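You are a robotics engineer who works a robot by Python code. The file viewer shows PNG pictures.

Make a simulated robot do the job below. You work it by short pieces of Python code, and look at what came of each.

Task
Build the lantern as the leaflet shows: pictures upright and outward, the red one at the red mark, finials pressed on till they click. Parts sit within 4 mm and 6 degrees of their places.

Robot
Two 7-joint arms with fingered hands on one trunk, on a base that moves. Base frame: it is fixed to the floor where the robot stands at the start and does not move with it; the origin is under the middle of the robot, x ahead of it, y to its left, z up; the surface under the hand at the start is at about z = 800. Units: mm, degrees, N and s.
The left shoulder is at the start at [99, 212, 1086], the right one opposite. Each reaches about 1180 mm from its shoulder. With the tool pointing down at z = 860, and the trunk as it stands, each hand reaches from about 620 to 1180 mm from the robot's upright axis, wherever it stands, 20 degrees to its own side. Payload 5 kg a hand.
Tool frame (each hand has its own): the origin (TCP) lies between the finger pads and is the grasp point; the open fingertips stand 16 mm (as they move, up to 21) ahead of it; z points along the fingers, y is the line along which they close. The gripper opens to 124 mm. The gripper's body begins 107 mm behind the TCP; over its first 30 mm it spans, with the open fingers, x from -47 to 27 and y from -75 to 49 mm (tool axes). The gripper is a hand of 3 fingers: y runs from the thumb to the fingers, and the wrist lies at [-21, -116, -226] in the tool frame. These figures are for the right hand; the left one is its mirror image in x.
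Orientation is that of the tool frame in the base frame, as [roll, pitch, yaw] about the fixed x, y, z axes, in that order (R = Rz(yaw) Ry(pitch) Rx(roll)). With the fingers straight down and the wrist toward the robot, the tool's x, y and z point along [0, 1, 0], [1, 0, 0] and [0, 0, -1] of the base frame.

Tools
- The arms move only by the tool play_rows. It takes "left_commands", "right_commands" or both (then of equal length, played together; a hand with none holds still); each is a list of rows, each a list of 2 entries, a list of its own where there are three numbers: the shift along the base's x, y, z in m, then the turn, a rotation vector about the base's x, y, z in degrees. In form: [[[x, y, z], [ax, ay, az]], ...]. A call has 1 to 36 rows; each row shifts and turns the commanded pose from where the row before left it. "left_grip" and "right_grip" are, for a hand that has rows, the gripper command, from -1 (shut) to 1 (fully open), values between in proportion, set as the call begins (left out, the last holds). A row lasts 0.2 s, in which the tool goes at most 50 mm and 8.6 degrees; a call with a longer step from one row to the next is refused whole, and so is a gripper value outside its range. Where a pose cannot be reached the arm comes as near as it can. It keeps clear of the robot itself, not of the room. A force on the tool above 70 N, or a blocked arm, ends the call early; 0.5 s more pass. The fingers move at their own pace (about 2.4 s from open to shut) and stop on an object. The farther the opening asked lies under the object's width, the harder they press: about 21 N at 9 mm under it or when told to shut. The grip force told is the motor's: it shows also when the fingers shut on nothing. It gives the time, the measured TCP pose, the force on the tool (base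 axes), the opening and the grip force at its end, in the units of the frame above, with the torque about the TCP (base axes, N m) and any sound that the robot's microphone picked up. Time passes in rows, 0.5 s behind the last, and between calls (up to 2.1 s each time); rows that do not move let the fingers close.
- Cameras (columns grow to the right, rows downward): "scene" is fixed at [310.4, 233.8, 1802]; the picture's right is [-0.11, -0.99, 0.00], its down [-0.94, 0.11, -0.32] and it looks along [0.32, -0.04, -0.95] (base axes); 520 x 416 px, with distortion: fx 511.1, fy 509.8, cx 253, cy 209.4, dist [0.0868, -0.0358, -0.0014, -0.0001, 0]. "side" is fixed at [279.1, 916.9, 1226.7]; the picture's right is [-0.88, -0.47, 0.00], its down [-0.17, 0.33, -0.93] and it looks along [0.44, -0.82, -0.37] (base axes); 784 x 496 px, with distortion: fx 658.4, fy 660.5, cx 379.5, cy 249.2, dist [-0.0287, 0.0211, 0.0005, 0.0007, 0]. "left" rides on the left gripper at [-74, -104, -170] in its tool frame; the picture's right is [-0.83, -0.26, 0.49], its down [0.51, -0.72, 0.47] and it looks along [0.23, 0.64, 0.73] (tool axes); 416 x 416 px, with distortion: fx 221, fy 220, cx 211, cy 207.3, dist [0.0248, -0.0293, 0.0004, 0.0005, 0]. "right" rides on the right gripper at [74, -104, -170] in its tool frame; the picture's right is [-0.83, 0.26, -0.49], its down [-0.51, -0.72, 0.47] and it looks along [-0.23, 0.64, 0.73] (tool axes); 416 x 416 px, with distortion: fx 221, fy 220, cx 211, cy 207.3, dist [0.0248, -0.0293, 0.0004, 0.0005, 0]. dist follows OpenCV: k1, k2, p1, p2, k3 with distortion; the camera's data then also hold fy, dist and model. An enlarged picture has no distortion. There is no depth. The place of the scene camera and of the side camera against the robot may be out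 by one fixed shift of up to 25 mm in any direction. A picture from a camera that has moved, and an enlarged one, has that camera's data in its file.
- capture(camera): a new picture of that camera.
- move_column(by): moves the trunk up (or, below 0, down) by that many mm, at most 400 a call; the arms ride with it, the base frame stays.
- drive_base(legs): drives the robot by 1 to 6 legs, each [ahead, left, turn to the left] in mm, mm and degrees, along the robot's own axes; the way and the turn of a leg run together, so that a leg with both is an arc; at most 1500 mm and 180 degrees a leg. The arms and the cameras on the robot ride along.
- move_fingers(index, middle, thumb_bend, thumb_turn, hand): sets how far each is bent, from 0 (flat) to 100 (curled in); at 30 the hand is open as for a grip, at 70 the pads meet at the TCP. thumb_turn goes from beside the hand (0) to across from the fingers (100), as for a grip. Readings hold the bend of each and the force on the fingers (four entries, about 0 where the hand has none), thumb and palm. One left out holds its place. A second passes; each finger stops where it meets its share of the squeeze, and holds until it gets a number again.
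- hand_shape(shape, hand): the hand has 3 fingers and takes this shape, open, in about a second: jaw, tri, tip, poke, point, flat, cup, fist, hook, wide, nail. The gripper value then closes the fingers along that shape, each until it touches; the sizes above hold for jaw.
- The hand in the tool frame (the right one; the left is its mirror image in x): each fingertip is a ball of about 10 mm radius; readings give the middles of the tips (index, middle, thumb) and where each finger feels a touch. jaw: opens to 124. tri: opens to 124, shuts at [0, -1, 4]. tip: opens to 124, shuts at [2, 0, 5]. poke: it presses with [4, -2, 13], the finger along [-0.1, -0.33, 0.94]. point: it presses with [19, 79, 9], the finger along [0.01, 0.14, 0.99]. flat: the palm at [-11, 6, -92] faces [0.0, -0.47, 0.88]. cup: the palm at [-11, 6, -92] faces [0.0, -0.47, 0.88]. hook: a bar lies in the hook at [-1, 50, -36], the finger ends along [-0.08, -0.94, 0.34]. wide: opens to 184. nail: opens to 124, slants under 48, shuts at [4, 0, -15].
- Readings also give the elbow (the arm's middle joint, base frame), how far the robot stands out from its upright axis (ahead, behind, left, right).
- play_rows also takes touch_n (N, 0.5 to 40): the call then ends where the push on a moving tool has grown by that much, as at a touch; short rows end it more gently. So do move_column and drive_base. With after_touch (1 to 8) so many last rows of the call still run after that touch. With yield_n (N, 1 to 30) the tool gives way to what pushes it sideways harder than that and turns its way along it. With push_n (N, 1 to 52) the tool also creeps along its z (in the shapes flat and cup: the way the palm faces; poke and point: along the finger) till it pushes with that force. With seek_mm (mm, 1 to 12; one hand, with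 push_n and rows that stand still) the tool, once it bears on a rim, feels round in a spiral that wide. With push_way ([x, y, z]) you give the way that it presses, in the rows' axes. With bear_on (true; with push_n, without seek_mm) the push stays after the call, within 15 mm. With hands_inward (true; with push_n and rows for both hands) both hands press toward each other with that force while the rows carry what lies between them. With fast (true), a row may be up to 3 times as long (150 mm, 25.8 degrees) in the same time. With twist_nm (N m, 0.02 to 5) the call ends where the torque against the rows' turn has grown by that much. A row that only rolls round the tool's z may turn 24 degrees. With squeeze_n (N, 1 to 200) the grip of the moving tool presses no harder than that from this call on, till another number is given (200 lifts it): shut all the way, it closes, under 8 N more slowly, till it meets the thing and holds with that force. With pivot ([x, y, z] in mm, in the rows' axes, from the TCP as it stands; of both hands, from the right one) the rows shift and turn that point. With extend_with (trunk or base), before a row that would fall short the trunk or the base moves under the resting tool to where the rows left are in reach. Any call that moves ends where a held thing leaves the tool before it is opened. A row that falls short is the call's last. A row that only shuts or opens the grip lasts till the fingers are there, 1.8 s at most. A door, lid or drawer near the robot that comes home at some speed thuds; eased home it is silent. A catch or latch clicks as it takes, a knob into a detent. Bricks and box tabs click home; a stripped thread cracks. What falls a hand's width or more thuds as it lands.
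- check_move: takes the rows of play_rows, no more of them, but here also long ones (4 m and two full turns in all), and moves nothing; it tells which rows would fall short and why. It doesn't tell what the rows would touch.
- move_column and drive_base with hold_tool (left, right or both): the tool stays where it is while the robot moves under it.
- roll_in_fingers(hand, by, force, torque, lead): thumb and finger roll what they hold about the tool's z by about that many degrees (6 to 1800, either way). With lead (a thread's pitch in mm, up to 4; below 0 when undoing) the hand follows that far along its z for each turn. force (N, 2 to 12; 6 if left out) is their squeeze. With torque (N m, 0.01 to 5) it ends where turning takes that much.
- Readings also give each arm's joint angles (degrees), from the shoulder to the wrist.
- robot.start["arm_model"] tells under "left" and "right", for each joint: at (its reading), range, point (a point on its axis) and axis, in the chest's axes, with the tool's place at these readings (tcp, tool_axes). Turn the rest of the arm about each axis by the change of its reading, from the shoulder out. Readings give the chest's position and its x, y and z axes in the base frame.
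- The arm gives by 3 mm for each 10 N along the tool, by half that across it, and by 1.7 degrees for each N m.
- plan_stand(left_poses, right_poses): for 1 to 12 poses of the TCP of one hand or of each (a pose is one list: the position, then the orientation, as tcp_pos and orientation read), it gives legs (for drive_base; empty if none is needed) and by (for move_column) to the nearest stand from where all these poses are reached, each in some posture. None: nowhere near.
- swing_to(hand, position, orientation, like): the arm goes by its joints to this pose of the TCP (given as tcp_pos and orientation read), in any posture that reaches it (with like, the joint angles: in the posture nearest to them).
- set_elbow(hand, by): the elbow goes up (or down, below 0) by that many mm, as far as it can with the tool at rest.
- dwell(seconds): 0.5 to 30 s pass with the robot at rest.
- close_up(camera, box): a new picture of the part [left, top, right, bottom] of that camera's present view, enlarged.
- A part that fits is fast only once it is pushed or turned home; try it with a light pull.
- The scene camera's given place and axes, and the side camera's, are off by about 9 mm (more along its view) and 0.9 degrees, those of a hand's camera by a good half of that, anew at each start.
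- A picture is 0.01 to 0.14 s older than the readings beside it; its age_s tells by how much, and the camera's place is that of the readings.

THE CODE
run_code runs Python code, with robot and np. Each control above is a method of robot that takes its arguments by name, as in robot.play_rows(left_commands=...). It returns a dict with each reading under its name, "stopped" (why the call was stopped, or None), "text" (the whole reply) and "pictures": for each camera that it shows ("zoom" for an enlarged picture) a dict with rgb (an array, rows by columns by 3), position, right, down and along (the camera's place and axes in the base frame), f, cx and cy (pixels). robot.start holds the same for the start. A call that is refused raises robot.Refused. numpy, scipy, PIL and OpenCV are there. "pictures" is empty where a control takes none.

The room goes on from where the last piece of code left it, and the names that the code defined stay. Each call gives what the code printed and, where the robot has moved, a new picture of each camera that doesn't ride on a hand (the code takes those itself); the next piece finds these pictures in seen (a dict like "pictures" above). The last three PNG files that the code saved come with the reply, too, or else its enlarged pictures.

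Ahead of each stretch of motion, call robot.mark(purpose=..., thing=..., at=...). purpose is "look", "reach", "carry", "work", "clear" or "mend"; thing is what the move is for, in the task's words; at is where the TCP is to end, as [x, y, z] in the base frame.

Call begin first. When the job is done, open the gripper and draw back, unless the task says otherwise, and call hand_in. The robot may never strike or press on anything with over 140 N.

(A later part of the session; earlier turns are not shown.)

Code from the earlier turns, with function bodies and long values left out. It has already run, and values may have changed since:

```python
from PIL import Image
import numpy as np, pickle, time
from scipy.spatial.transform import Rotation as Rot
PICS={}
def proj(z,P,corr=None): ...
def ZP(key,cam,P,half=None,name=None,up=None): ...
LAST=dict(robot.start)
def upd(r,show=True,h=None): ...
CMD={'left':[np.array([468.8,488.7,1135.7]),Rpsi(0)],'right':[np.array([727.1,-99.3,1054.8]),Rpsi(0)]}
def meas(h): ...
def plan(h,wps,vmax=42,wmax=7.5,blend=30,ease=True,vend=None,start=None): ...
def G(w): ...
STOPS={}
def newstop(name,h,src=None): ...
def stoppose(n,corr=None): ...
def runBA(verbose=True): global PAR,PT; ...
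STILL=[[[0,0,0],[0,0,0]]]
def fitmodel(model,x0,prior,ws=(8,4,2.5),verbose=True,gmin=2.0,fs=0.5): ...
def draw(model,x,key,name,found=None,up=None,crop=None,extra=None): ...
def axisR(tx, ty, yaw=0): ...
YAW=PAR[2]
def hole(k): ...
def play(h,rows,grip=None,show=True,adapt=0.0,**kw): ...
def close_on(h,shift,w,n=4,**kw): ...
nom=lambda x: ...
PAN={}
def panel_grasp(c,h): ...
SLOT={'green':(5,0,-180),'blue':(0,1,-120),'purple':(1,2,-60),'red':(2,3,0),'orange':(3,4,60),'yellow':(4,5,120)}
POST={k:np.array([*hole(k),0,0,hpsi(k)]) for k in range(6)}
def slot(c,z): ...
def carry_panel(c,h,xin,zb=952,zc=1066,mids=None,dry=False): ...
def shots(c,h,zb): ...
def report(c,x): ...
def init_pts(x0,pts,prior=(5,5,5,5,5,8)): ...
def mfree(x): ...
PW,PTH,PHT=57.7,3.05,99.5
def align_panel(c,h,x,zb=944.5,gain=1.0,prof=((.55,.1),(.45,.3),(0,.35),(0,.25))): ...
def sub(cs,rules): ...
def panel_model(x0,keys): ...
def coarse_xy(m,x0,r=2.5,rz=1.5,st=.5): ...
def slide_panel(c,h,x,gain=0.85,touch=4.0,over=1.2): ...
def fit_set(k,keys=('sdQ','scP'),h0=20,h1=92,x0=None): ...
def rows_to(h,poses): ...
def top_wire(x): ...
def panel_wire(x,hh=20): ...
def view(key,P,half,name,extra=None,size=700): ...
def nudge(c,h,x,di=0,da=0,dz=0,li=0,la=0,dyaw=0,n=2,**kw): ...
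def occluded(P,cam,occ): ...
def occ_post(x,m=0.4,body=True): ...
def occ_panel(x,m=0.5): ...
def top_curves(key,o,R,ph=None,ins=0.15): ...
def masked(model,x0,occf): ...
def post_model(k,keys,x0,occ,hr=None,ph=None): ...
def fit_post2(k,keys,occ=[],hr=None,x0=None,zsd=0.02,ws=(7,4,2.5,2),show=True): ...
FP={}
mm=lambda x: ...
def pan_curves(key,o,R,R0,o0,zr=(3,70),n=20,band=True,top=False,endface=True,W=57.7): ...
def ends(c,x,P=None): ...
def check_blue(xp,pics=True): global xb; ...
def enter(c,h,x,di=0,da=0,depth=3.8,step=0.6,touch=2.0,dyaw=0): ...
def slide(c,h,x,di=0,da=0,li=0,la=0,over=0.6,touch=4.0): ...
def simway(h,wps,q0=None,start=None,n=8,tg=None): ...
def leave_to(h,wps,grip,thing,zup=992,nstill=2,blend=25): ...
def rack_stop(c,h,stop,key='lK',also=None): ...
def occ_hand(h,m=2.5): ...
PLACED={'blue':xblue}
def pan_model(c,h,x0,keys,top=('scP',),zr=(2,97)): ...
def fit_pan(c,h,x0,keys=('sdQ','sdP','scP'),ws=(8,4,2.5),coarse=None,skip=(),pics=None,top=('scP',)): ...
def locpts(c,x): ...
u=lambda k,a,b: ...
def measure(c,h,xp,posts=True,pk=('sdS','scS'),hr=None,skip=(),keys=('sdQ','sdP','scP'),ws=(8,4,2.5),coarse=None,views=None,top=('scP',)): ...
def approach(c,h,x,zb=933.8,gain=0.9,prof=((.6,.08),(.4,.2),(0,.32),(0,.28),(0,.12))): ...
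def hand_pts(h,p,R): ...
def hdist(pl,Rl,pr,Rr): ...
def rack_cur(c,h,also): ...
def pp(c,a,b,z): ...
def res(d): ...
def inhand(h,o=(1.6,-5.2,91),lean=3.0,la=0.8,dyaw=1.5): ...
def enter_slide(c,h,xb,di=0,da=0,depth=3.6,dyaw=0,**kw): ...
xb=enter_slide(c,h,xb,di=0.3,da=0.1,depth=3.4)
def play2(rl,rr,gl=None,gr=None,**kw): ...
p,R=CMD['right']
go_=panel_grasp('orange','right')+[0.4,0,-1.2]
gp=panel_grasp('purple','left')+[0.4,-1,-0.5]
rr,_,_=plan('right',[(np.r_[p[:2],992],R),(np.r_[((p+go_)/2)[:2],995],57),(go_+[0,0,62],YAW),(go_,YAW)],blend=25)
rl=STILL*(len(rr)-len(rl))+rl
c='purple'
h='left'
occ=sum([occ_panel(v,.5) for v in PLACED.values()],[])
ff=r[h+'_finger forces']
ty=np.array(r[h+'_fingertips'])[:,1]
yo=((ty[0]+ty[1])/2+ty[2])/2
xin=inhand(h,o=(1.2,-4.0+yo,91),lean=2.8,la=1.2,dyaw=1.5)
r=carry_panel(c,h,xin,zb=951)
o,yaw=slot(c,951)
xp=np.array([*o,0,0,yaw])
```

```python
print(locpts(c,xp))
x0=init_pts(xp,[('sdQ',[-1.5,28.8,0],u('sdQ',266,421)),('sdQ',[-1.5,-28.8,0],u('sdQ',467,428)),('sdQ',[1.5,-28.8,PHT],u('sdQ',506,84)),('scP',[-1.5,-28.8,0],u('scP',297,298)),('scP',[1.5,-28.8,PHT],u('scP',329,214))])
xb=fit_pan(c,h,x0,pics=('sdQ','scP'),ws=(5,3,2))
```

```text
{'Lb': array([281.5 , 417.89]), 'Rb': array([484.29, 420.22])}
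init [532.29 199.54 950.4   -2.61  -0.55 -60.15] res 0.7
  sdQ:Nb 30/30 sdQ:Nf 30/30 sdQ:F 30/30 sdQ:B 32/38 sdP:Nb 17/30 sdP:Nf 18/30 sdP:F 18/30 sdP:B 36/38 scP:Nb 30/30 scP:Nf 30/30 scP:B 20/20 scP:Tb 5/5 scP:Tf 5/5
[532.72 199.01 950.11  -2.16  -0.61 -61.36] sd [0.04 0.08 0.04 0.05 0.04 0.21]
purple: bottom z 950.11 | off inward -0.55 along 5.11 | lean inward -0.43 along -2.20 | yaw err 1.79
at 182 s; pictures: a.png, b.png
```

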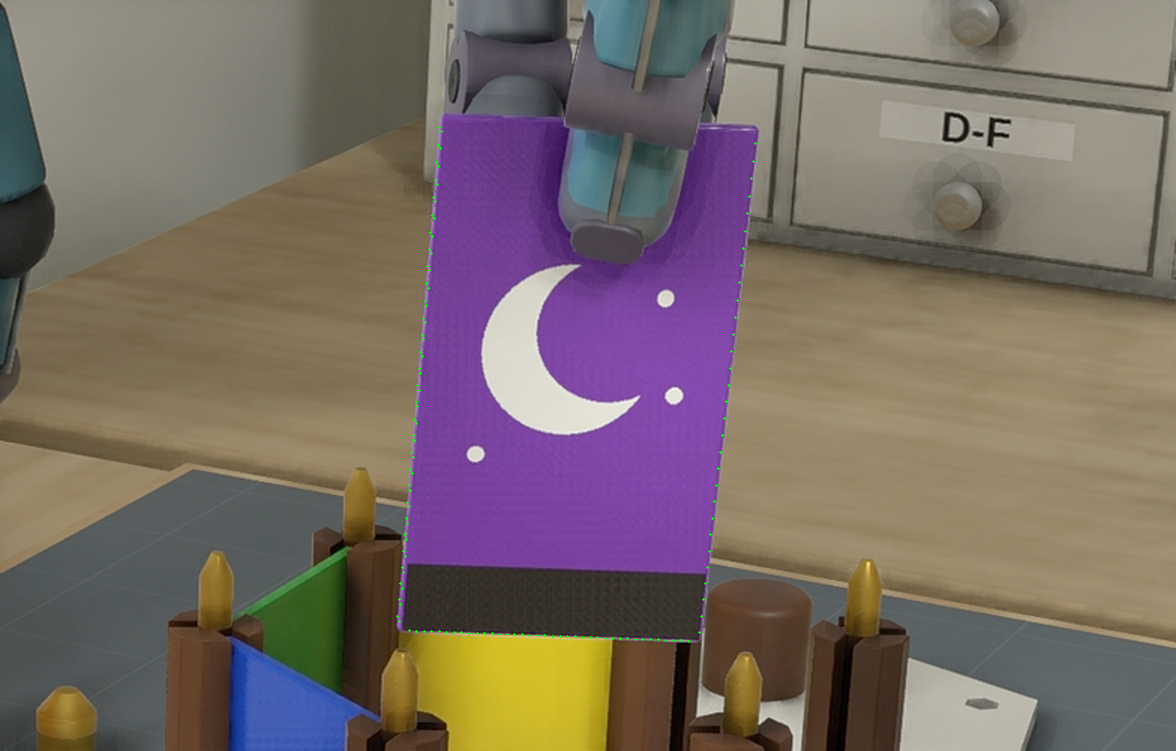

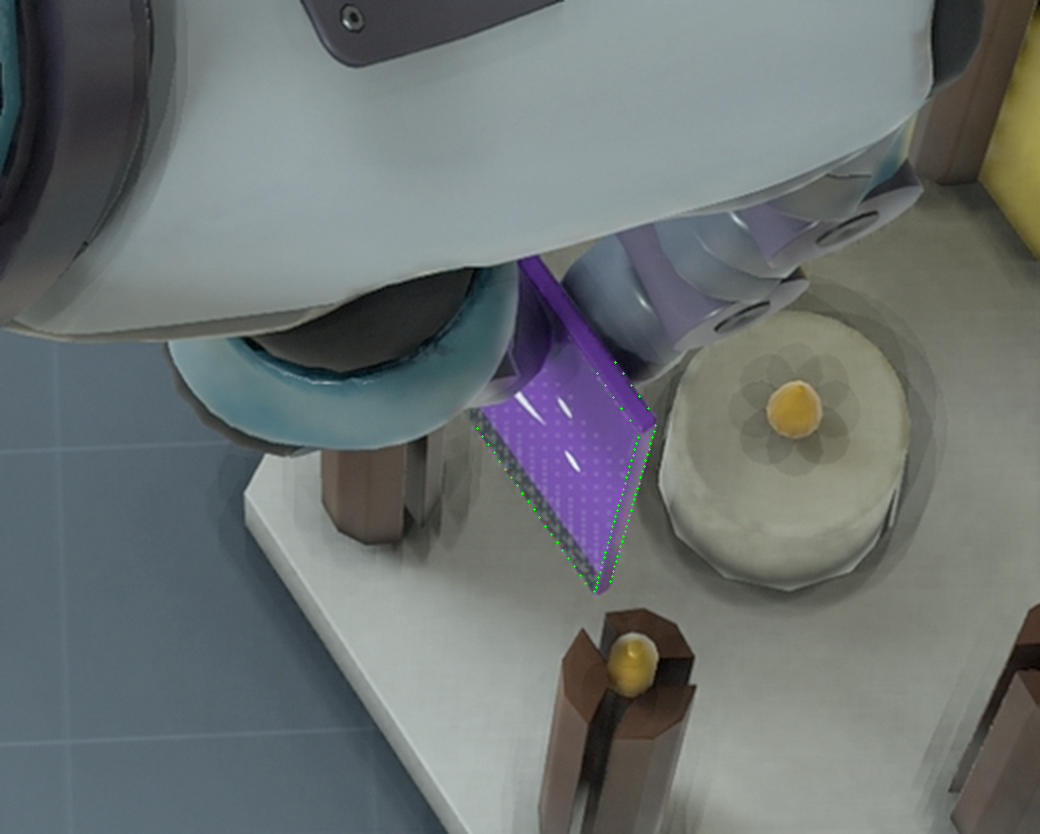

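```python
xp=approach(c,h,xb,zb=933.2,gain=0.95,prof=((.5,.04),(.5,.14),(0,.3),(0,.3),(0,.15),(0,.07)))
xb,e=measure(c,h,xp,ws=(10,5,2.5),posts=False)
```

```text
t=183.7 stopped=None
 left pos [525.4, 193.9, 1024.9] ori [177.7, 1.2, 23.7] F [0.1, -0.3, -0.1] T [-0.03, 0.03, -0.02] w 1.1 gf 20.8 q [125.4, 60.6, -111.2, 109.5, 111.5, -42.4, -28.3]
  meas-cmd [-0.11  2.46 -0.57] [0.01 0.33 0.01]
[11.1, 7.8, 0.0, 0.0, 19.0, 0.0]
  sdQ:Nb 30/30 sdQ:Nf 30/30 sdQ:F 21/26 sdQ:B 28/38 sdP:Nb 18/30 sdP:Nf 18/30 sdP:F 9/26 sdP:B 28/38 scP:Nb 24/26 scP:Nf 26/26 scP:B 15/21 scP:Tb 8/8 scP:Tf 8/8
[527.24 195.44 932.81   0.19   0.23 -64.07] sd [0.04 0.08 0.05 0.04 0.04 0.19]
purple: bottom z 932.81 | off inward 0.16 along -1.39 | lean inward -0.12 along 0.28 | yaw err -0.93
   post 1 (L): panel end inward 0.58 | gap to pin 2.08 | over top 2.00
   post 2 (R): panel end inward -0.26 | gap to pin -0.70 | over top 2.11
at 184 s; pictures: scene, side, d.png
```

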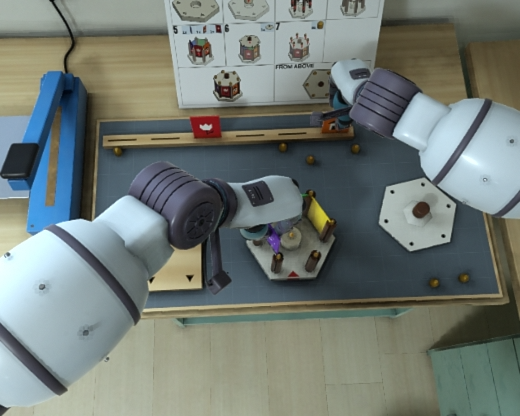

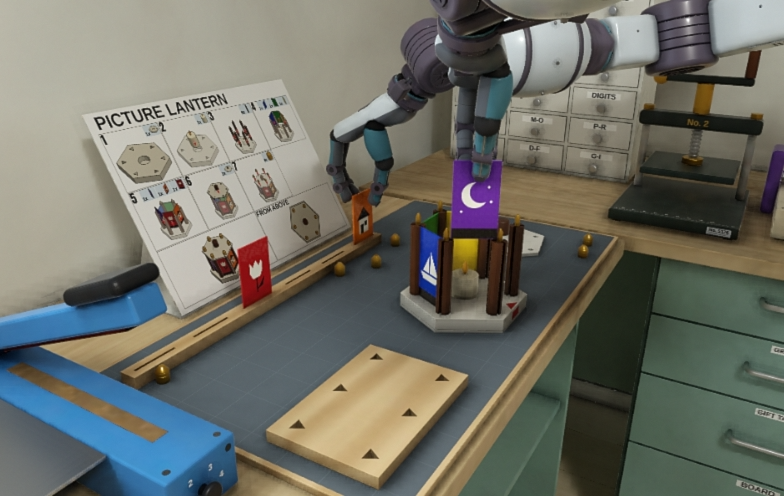

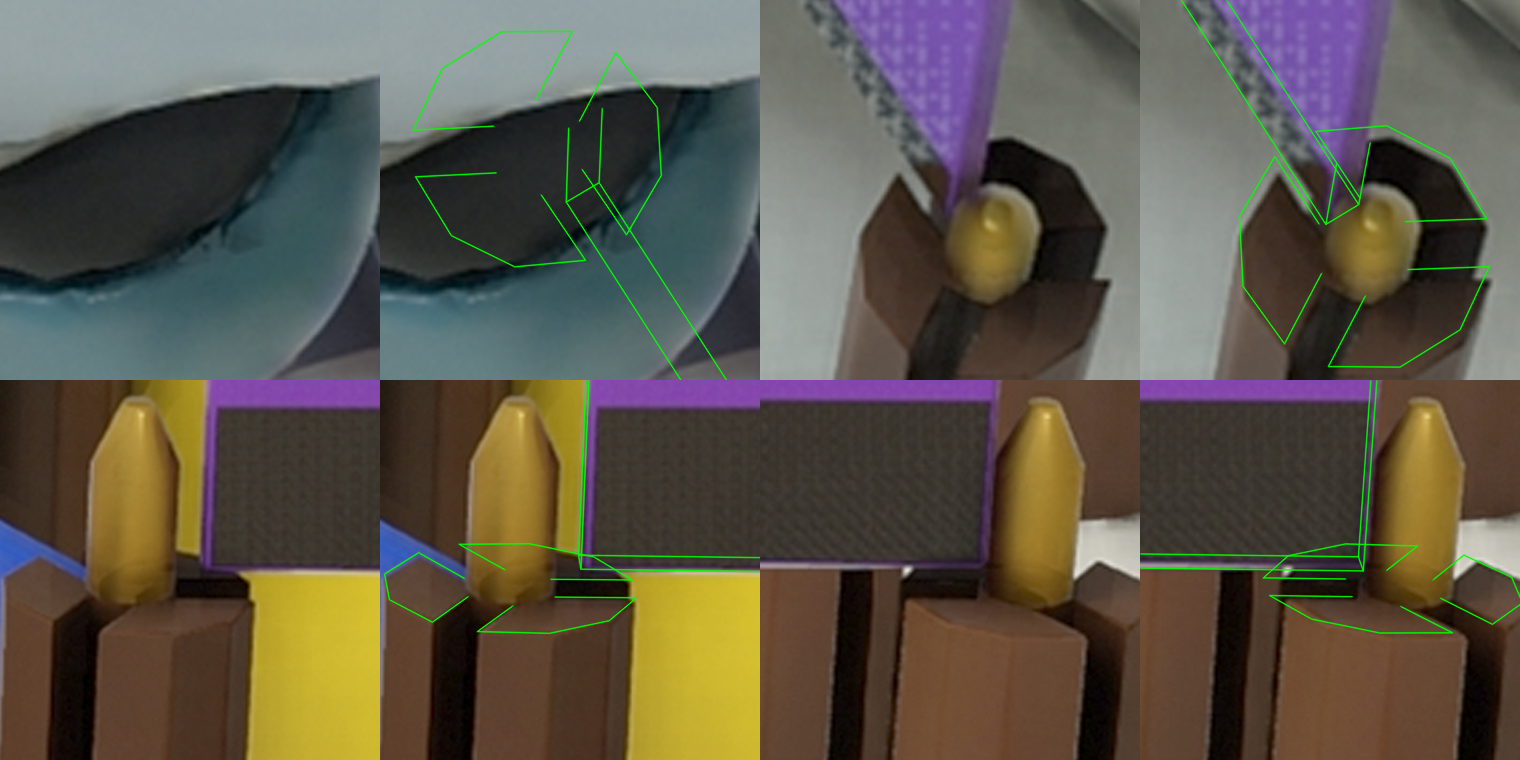

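```python
def hand_fix(c,h,x,skipposts=(),d0=None,name=None,ws=(8,4,2.5)):
    s=PICS['lP']['stop']; st=STOPS[s]; o,yaw=slot(c,930)
    ZP('lQ',h,o+[0,0,0],half=45); PICS['lQ']['stop']=s
    d0=np.zeros(6) if d0 is None else np.array(d0,float); st['d'][:]=d0
    occ=occ_panel(x,1.5)+occ_hand(h,4)+sum([occ_panel(v,1.0) for v in PLACED.values()],[])
    ms=[post_model(k,('lW','lQ'),FP[k],occ) for k in range(6) if k not in skipposts]; ks=[k for k in range(6) if k not in skipposts]
    fixed=sum([m_(FP[k]) for m_,k in zip(ms,ks)],[])
    def m(d): st['d'][:]=d; return fixed
    d,sd,f=fitmodel(m,d0,[1.5,1.5,1.5,.3,.3,.3],ws=ws,verbose=False,gmin=3); m(d)
    n=sum((np.abs(((proj(PICS[cc['key']],cc['P'])-p)*nn).sum(1))[k]<0.7).sum() for cc,(p,nn,k) in zip(fixed,f))
    print('stop',d,'sd',sd,'inliers',n)
    if name: draw(m,d,'lW',name)
    return d
d=hand_fix(c,h,xb,skipposts=(2,),name='c.png')
xb=fit_pan(c,h,xb,keys=('sdQ','sdP','scP','lQ'),ws=(4,2.5),pics=('lQ','scP')); ends(c,xb)
```

```text
stop [-0.67 -1.01  0.22 -0.2   0.08 -0.13] sd [0.14 0.12 0.12 0.05 0.06 0.04] inliers 478
  sdQ:Nb 24/30 sdQ:Nf 30/30 sdQ:F 20/26 sdQ:B 33/38 sdP:Nb 18/30 sdP:Nf 18/30 sdP:F 9/26 sdP:B 34/38 scP:Nb 24/26 scP:Nf 26/26 scP:B 13/22 scP:Tb 8/8 scP:Tf 8/8 lQ:Nb 25/26 lQ:Nf 26/26 lQ:F 11/11 lQ:B 38/38
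[527.08 196.   933.13   0.12   0.2  -62.73] sd [0.03 0.03 0.03 0.04 0.03 0.07]
purple: bottom z 933.13 | off inward -0.41 along -1.28 | lean inward -0.13 along 0.20 | yaw err 0.42
   post 1 (L): panel end inward -0.59 | gap to pin 1.97 | over top 2.36
   post 2 (R): panel end inward -0.23 | gap to pin -0.59 | over top 2.40
at 184 s; pictures: c.png, a.png, b.png
```

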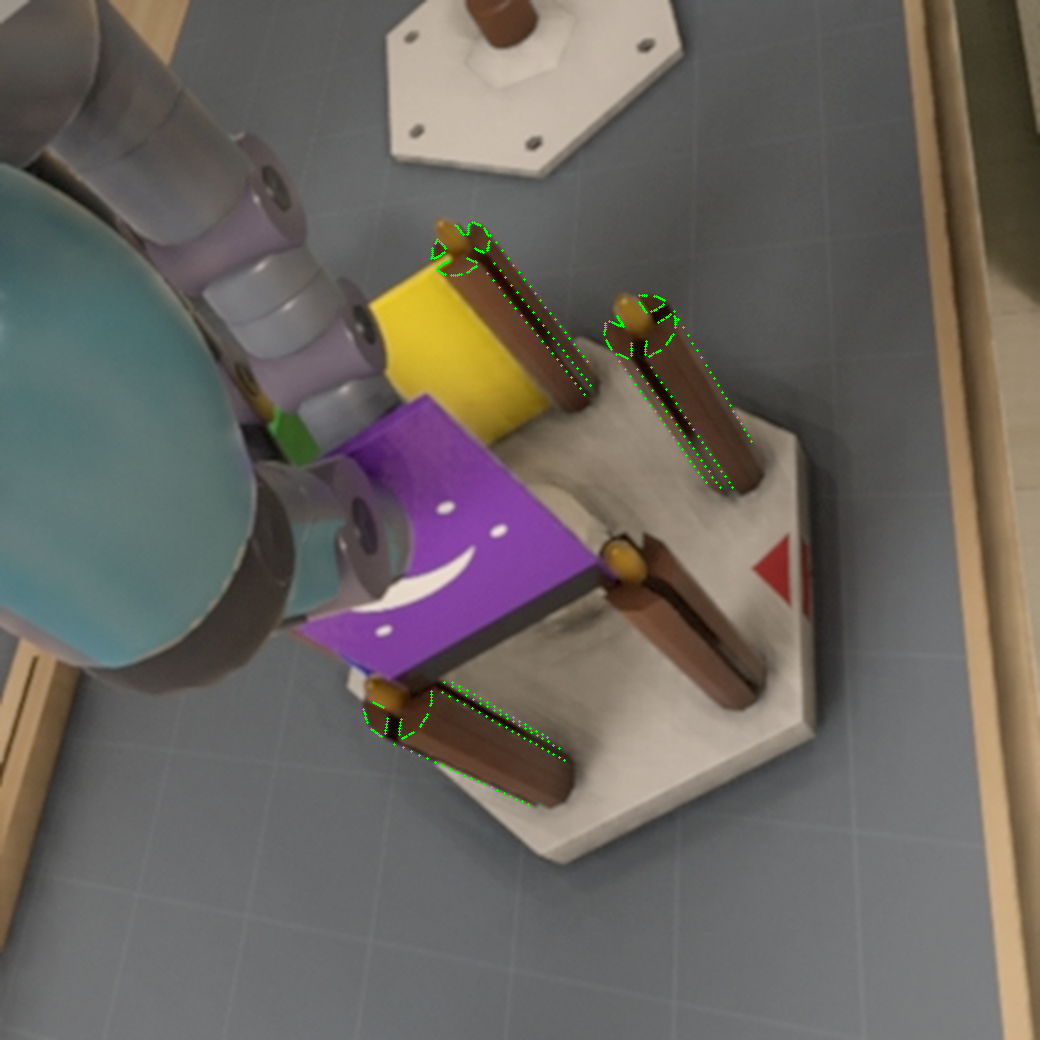

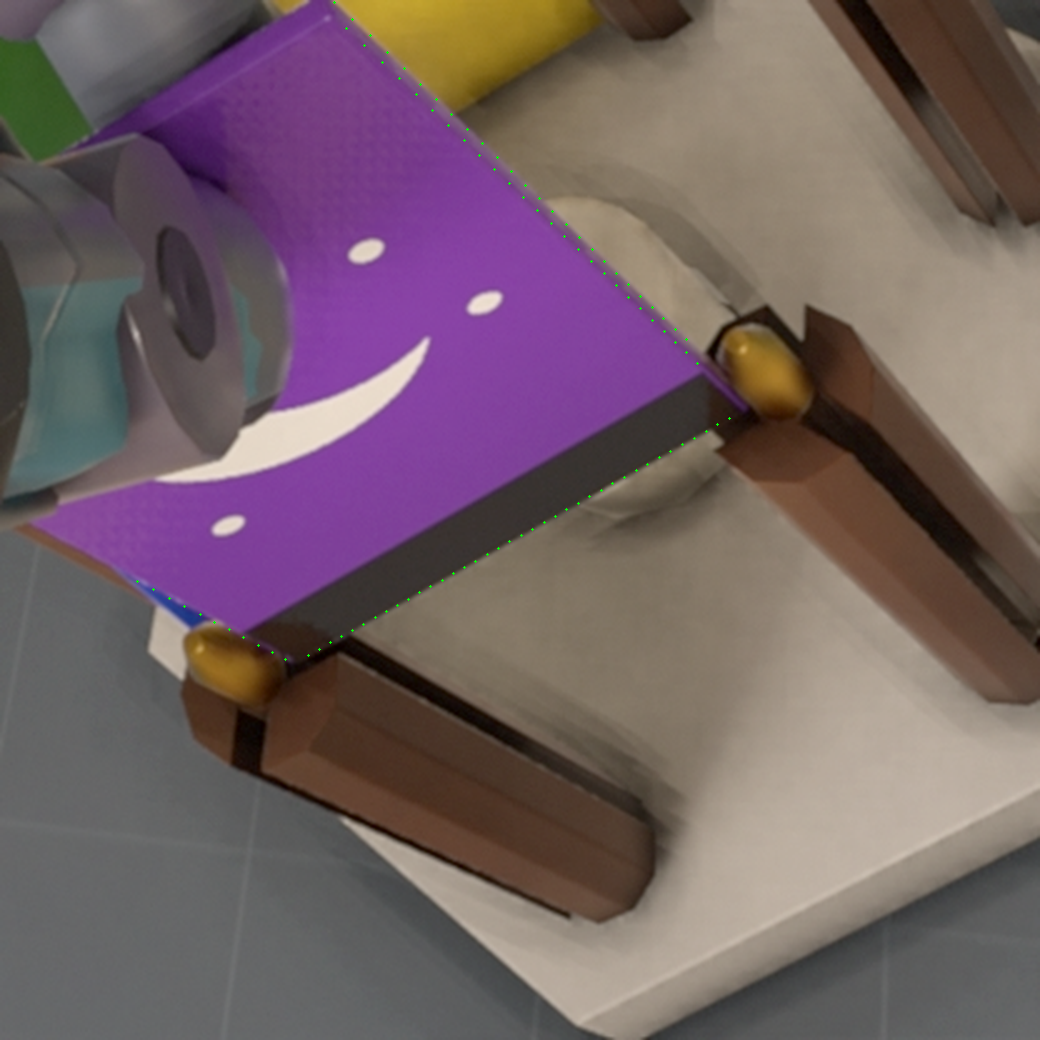

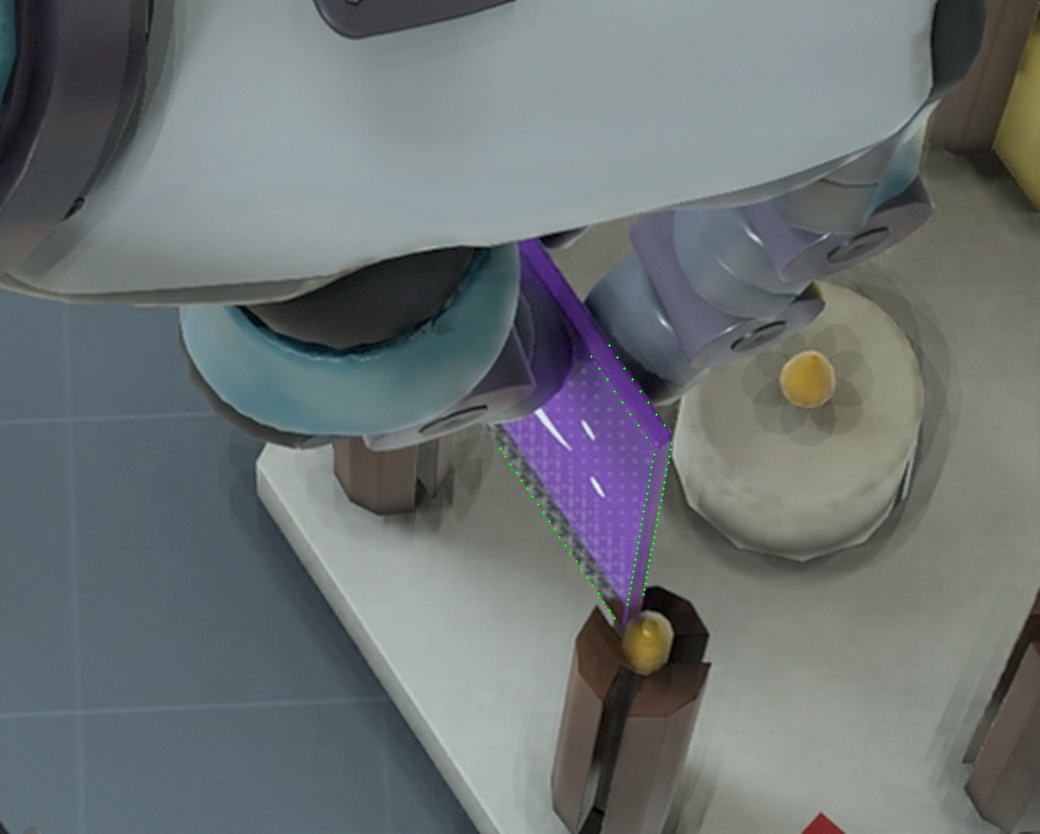

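```python
def measure3(c,h,xp,d0=None,skipposts=(),refit=(),**kw):
    import os
    shots(c,h,xp[2]); a,b,_=SLOT[c]; o,yaw=slot(c,885)
    if refit:
        ZP('sdS','side',o+[0,0,5],half=75); ZP('scS','scene',o,half=43)
        occ=occ_panel(xp,1)+occ_hand(h)+sum([occ_panel(v,.5) for v in PLACED.values()],[])
        for k in refit: FP[k],m=fit_post2(k,('sdS','scS'),occ,x0=FP[k])
    d=hand_fix(c,h,xp,skipposts=skipposts,d0=d0)
    x=fit_pan(c,h,xp,keys=kw.pop('keys',('sdQ','sdP','scP','lQ')),**kw)
    e=ends(c,x); ex=top_wire(FP[a])+top_wire(FP[b])+panel_wire(x); rows=[]
    for key in ('scP','sdP','lQ'):
        ims=[]
        for k in (a,b):
            P=hole(k)+(o-hole(k))*[.15,.15,0]+[0,0,103]; view(key,P,15,'t.png',ex,360); ims.append(np.asarray(Image.open('t.png')))
        rows.append(np.hstack(ims))
    os.remove('t.png'); Image.fromarray(np.vstack(rows)).save('d.png')
    return x,e,d
xp=nudge(c,h,xb,di=0.35,da=1.1,dz=-1.1,dyaw=-0.3,n=3)
xb,e,dS=measure3(c,h,xp,d0=d,refit=(2,),ws=(5,3,2))
```

```text
t=184.4 stopped=None
 left pos [527.2, 193.8, 1023.3] ori [177.7, 1.2, 23.7] F [0.4, 0.1, -1.1] T [-0.01, 0.0, 0.02] w 1.1 gf 21.3 q [125.3, 60.6, -111.2, 109.3, 111.6, -42.4, -28.6]
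  meas-cmd [ 0.57  2.17 -1.07] [0.01 0.33 0.31]
[11.2, 7.8, 0.0, 0.1, 19.0, 0.0]
post 2 foot [-0.23  0.27 -0.05] top [-0.13  0.01 -0.05] yaw err -0.4 sd lean [0.03 0.04]
stop [ 0.94 -1.11 -0.24 -0.04  0.12 -0.05] sd [0.1  0.08 0.09 0.04 0.05 0.02] inliers 685
  sdQ:Nb 18/26 sdQ:Nf 30/30 sdQ:F 22/30 sdQ:B 33/38 sdP:Nb 14/26 sdP:Nf 18/30 sdP:F 10/30 sdP:B 30/38 scP:Nb 26/26 scP:Nf 26/26 scP:B 17/23 scP:Tb 7/8 scP:Tf 8/8 lQ:Nb 24/26 lQ:Nf 30/30 lQ:F 9/11 lQ:B 36/38
[528.28 196.45 931.65  -0.05   0.22 -62.75] sd [0.04 0.03 0.03 0.04 0.03 0.08]
purple: bottom z 931.65 | off inward -0.27 along -0.01 | lean inward -0.22 along 0.05 | yaw err 0.40
   post 1 (L): panel end inward -0.45 | gap to pin 0.69 | over top 0.94
   post 2 (R): panel end inward -0.15 | gap to pin 0.79 | over top 0.97
at 184 s; pictures: scene, side, d.png
```

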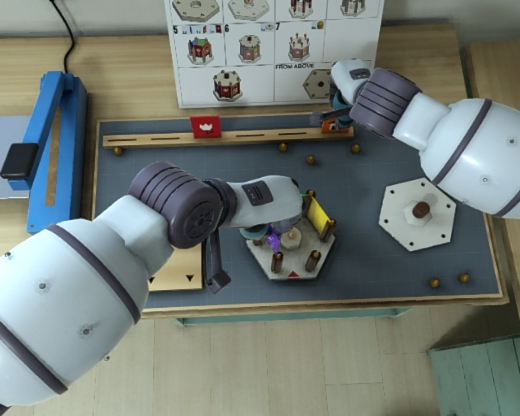

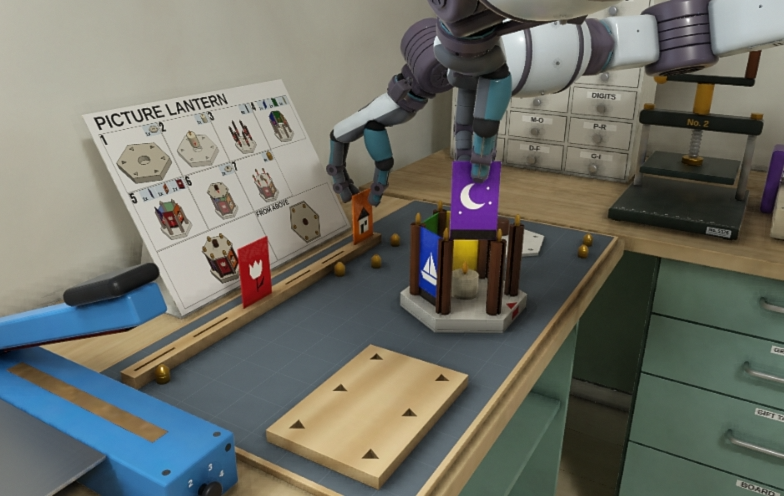

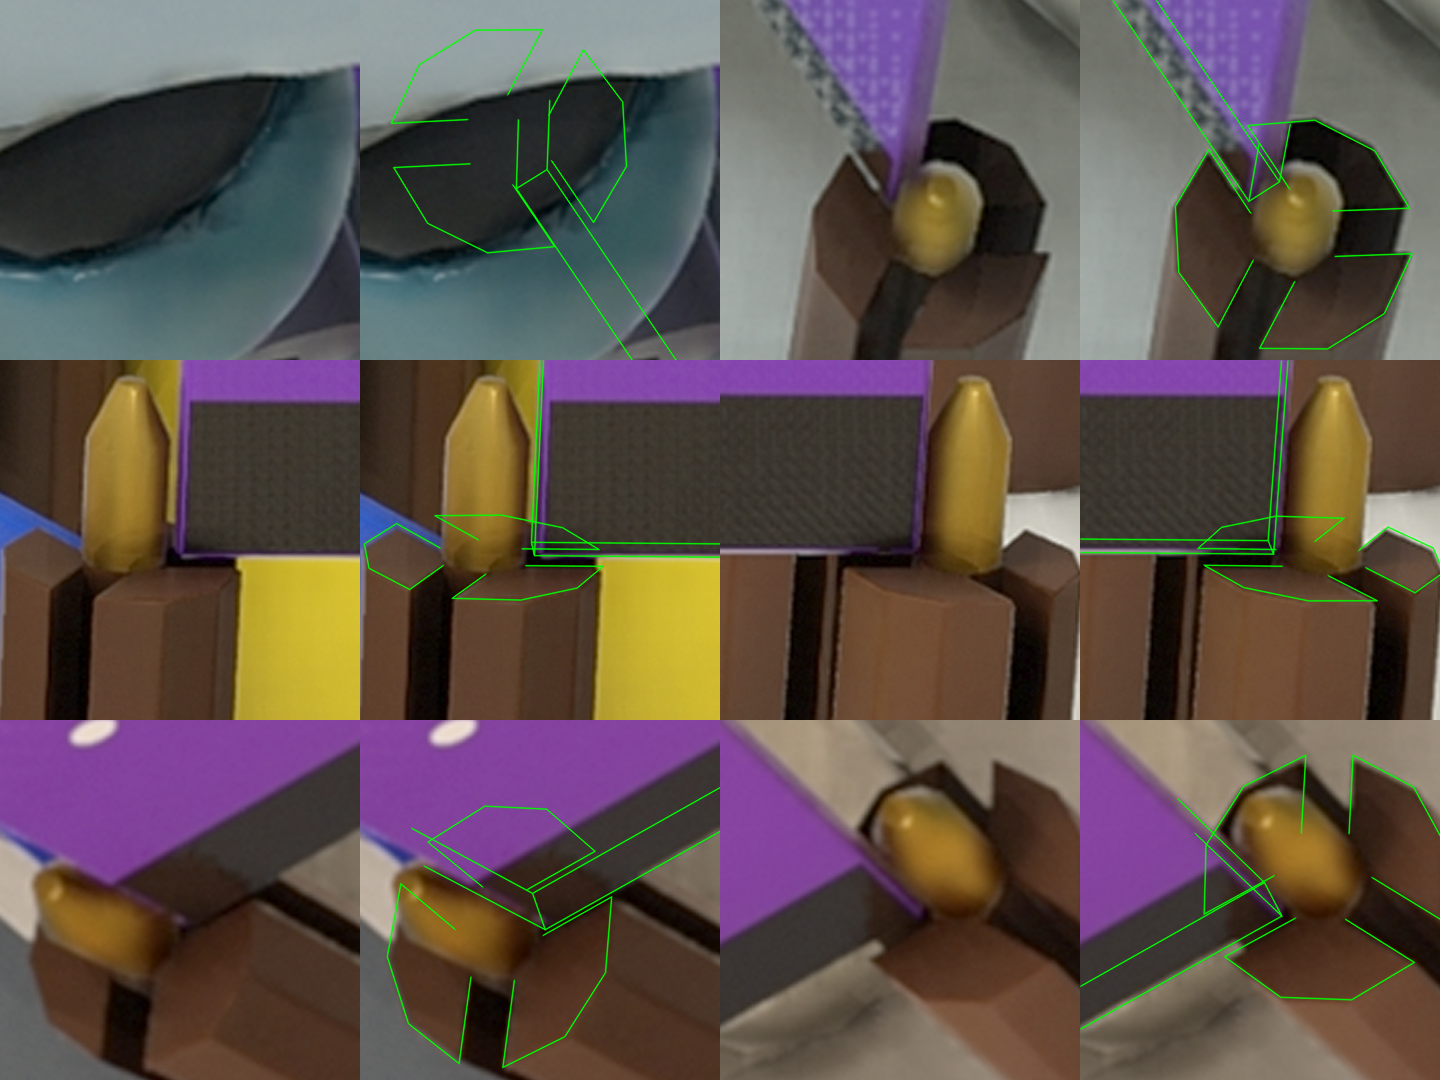

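```python
def enter_slide3(c,h,xb,di=0,da=0,depth=3.6,dyaw=0,d0=None,**kw):
    xp=enter(c,h,xb,di=di,da=da,depth=depth,dyaw=dyaw)
    F=LAST[h+'_wrist_force']; st=LAST['stopped']
    x,e,d=measure3(c,h,xp,d0=d0,ws=(5,3,2),**kw)
    if st is None and e[:,2].max()<-1.2 and abs(F[2])<1.5:
        o,yaw=slot(c,PAR[3]); Rs=axisR(0,0,yaw); ee=(o-x[:3])@Rs; l=np.array([x[3],x[4],0])@Rs
        slide(c,h,x,di=ee[0]*.8,da=ee[1]*.8,li=-l[0]*.7,la=-l[1]*.7); PLACED[c]=np.array([*o,0,0,yaw])
    return x
xb=enter_slide3(c,h,xb,di=0.25,da=0.0,depth=3.4,d0=dS)
```

```text
t=186.2 stopped=None
 left pos [526.9, 193.2, 1020.9] ori [177.7, 1.2, 23.7] F [-0.1, 0.5, 0.9] T [0.04, 0.0, 0.03] w 1.1 gf 20.8 q [125.0, 60.6, -111.2, 109.3, 111.4, -42.2, -28.6]
  meas-cmd [ 0.16  1.79 -0.07] [0.01 0.33 0.31]
[11.2, 7.8, 0.0, 0.1, 19.1, 0.0] 
stop [-0.53 -1.11  0.95  0.05  0.15 -0.06] sd [0.1  0.08 0.09 0.04 0.05 0.02] inliers 688
  sdQ:Nb 15/25 sdQ:Nf 29/29 sdQ:F 20/26 sdQ:B 29/31 sdP:Nb 10/25 sdP:Nf 17/29 sdP:F 10/26 sdP:B 29/31 scP:Nb 24/25 scP:Nf 25/25 scP:B 10/19 scP:Tb 8/8 scP:Tf 8/8 lQ:Nb 25/25 lQ:Nf 25/25 lQ:F 10/11 lQ:B 30/31
[528.17 196.25 928.64   0.08   0.23 -62.78] sd [0.05 0.03 0.03 0.04 0.04 0.09]
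purple: bottom z 928.64 | off inward -0.14 along -0.19 | lean inward -0.17 along 0.18 | yaw err 0.37
   post 1 (L): panel end inward -0.30 | gap to pin 0.88 | over top -2.13
   post 2 (R): panel end inward -0.03 | gap to pin 0.60 | over top -1.99
t=191.8 stopped=stopped in row 25 (left hand): the force on the tool changed by as much as was asked; the commanded pose now lies on the row's line, as far along as the tool got
 left pos [526.5, 192.5, 922.8] ori [177.9, 0.7, 23.6] F [0.1, -0.2, 0.8] T [-0.03, -0.04, -0.09] w 0.0 gf 21.1 q [117.7, 58.5, -114.2, 107.0, 107.6, -34.5, -31.3]
  meas-cmd [-0.25  1.38 -0.03] [0.23 0.01 0.21]
[9.2, 9.6, 0.1, 0.1, 18.8, 0.0] foot over base by cmd 1.3 by reading 1.3
at 192 s; pictures: scene, side, d.png, a.png, b.png
```

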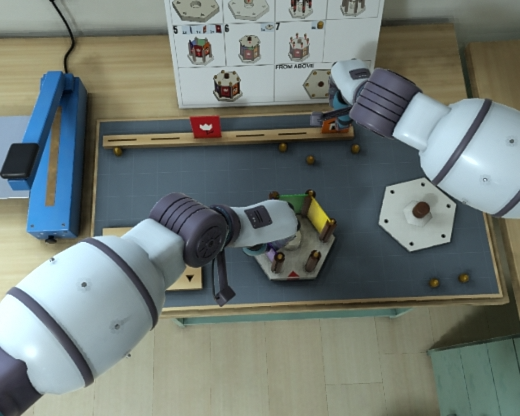

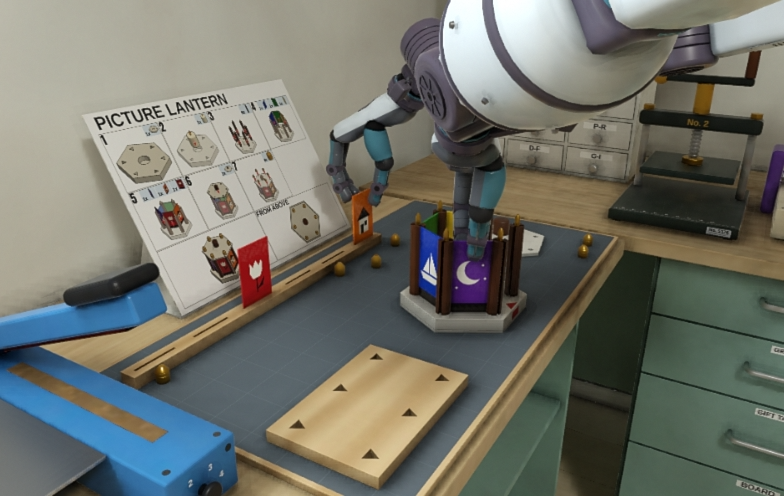

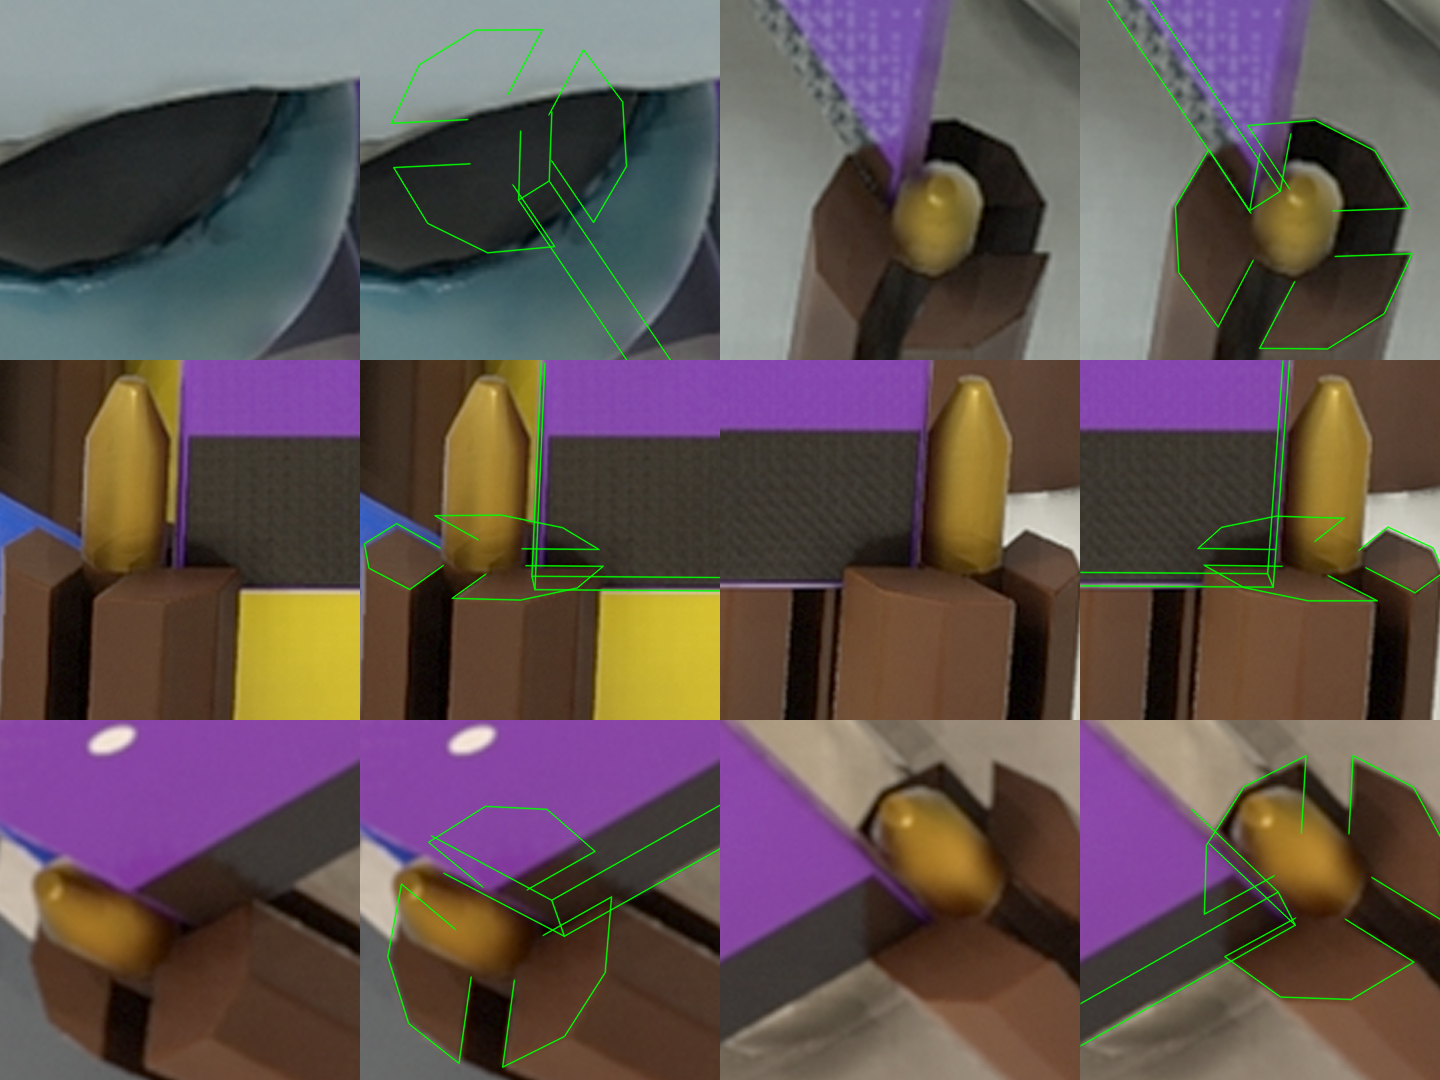

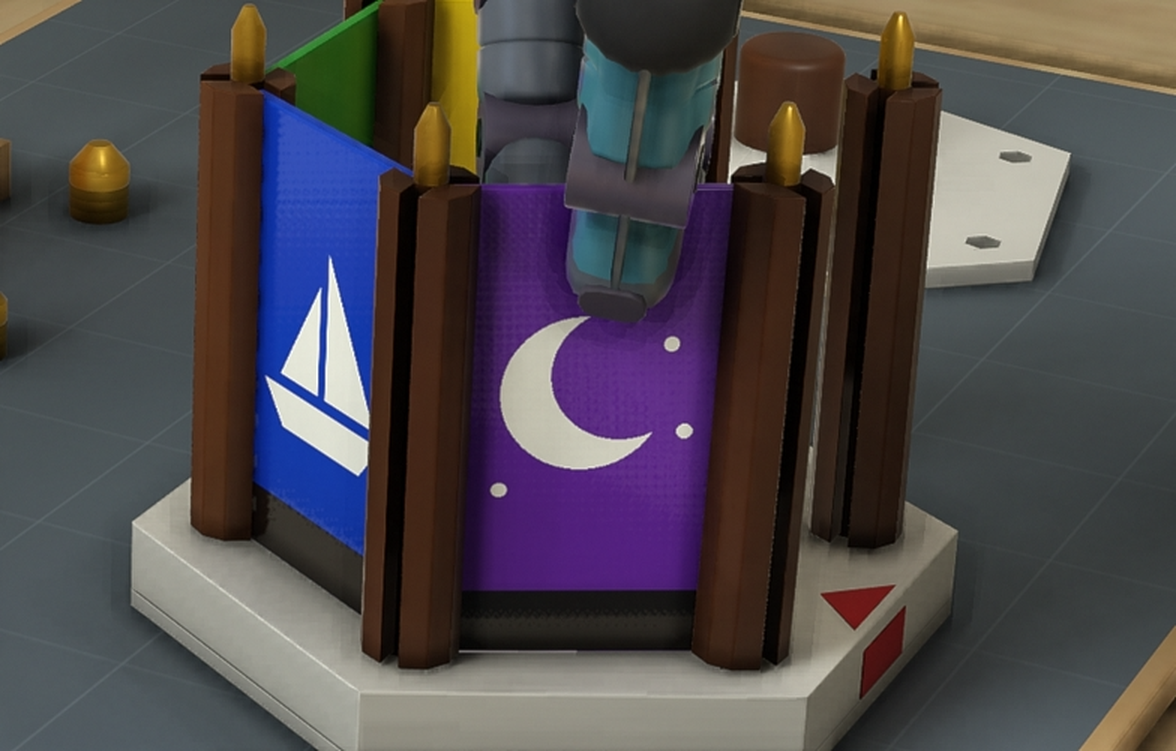

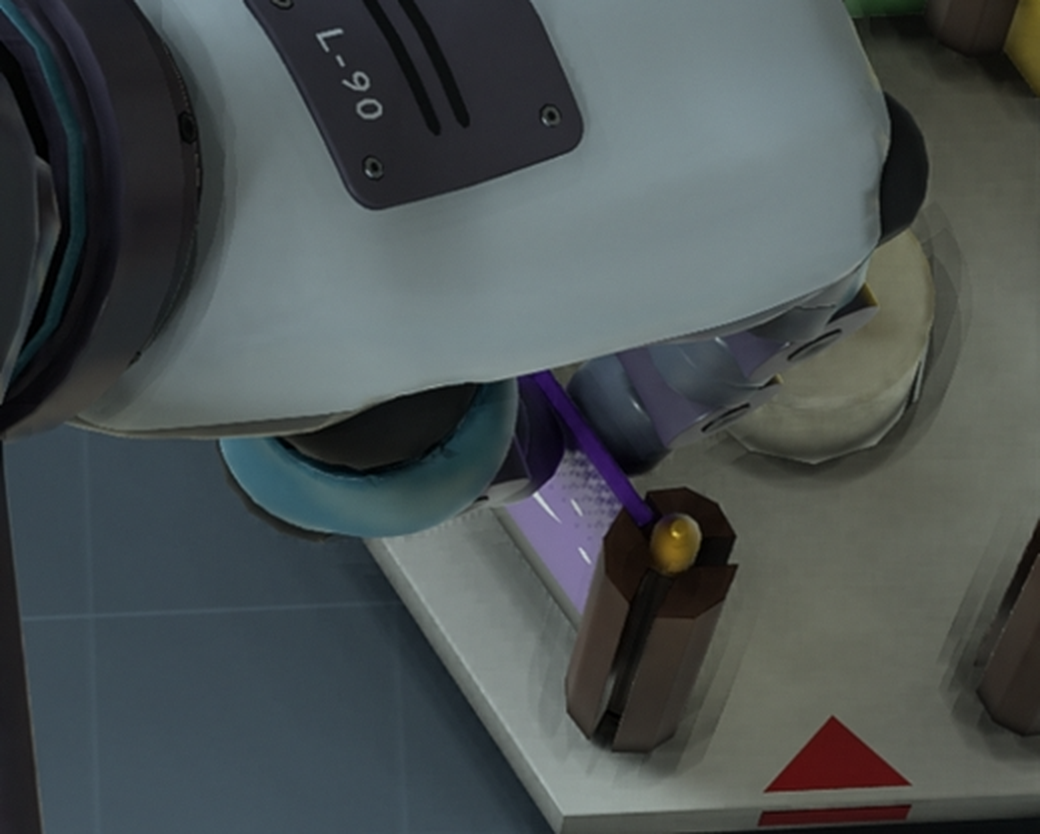

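```python
p,R=CMD['left']
robot.mark(purpose='clear',thing='purple picture panel',at=(p+[0,0,70]).tolist())
r=play('left',STILL,grip=G(28)); print(r['left_finger forces'])
gr_=panel_grasp('red','left')+[0.4,-1.2,-0.5]
rl,_,_=plan('left',[(np.r_[p[:2],992],R),(np.r_[((p+gr_)/2)[:2],995],-33),(gr_+[0,0,62],YAW),(gr_,YAW)],blend=25)
rr=STILL*(len(rl)-9)+[[[0.0017,0,-0.001],[0,0,0]]]
robot.mark(purpose='reach',thing='red and orange picture panels',at=gr_.tolist())
rr=[[[0.0017,0,-0.001],[0,0,0]]]
r=play2(rl,rr,gr=-1); print(r['right_fingertips'])
ZP('scS','scene',[555,145,885],half=54,name='b.png'); ZP('sdS','side',[545,165,885],half=75,name='c.png')
occ=sum([occ_panel(v,.5) for v in PLACED.values()],[])
for k in range(6): FP[k],m=fit_post2(k,('sdS','scS'),occ,x0=POST[k])
hh,cc='left','red'; s=newstop(cc+'1',hh); key='lK'; ZP(key,hh,[*PAN[cc][:2],885],half=70); PICS[key]['stop']=s; st=STOPS[s]; cur=rack_cur(cc,hh,None)
def m(x): st['d'][:]=x; return cur(key)
d,sd,f=fitmodel(m,np.zeros(6),[1,1,1,.15,.15,.15],ws=(6,3,2),verbose=False); draw(m,d,key,'a.png',up=1.5); pq,Rq=stoppose(s); print(d,'  grasp point in tool',(pp(cc,0,0,90)-pq)@Rq)
```

```text
t=193.5 stopped=None
 left pos [526.5, 192.6, 922.6] ori [178.0, 0.8, 23.6] F [-0.2, 1.0, -0.1] T [0.0, 0.02, 0.04] w 28.0 gf 0.1 q [117.7, 58.5, -114.2, 107.0, 107.5, -34.4, -31.1]
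  meas-cmd [-0.25  1.48 -0.23] [0.29 0.14 0.21]
[0.1, 0.1, 0.0, 0.1, 0.1, 0.1]
t=196.7 stopped=None
 left pos [799.3, 290.0, 901.9] ori [-179.7, 0.0, 87.2] F [0.0, -0.1, 0.6] T [0.04, 0.01, 0.01] w 28.0 gf 0.1 q [119.1, 37.6, -123.0, 71.5, 77.0, -33.9, 45.6]
t=196.7 stopped=None
 right pos [788.5, 26.4, 903.3] ori [-179.9, 0.2, 87.0] F [0.1, 0.8, 0.0] T [0.0, -0.01, -0.01] w 0.1 gf 21.2 q [94.8, 16.2, -79.1, 68.9, 40.2, -68.8, 60.6]
left meas-cmd [ 0.31  1.93 -1.21] [0.1, 0.0, 0.0, 0.1, 0.0, 0.0] [315.8, 476.9, 1310.7]
right meas-cmd [1.57 0.3  1.89] [12.0, 6.7, 0.0, 0.0, 18.7, 0.0] [370.6, -311.0, 1146.9]
[[8.8, 8.0, 5.6], [-16.7, 9.0, 4.8], [0.2, -9.4, 2.3]]
post 0 foot [-0.35  0.63  0.01] top [-0.22  0.36  0.01] yaw err -0.7 sd lean [0.05 0.06]
post 1 foot [-0.21  0.   -0.08] top [-0.38  0.29 -0.08] yaw err 1.1 sd lean [0.04 0.06]
post 2 foot [-0.27  0.31  0.05] top [ 0.   -1.18  0.04] yaw err -0.3 sd lean [0.04 0.06]
post 3 foot [ 0.13 -0.    0.01] top [0.06 0.12 0.01] yaw err 0.4 sd lean [0.04 0.06]
post 4 foot [ 0.1  -0.03  0.02] top [ 0.25 -0.03  0.02] yaw err -0.2 sd lean [0.12 0.09]
post 5 foot [ 6.87  0.15 -0.  ] top [-0.1   0.3  -0.24] yaw err -1.4 sd lean [0.91 0.18]
[ 0.88  1.59  0.1  -0.09 -0.08  0.04]   grasp point in tool [ 1.43 -0.15  2.82]
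at 197 s; pictures: scene, side, b.png, c.png, a.png
```

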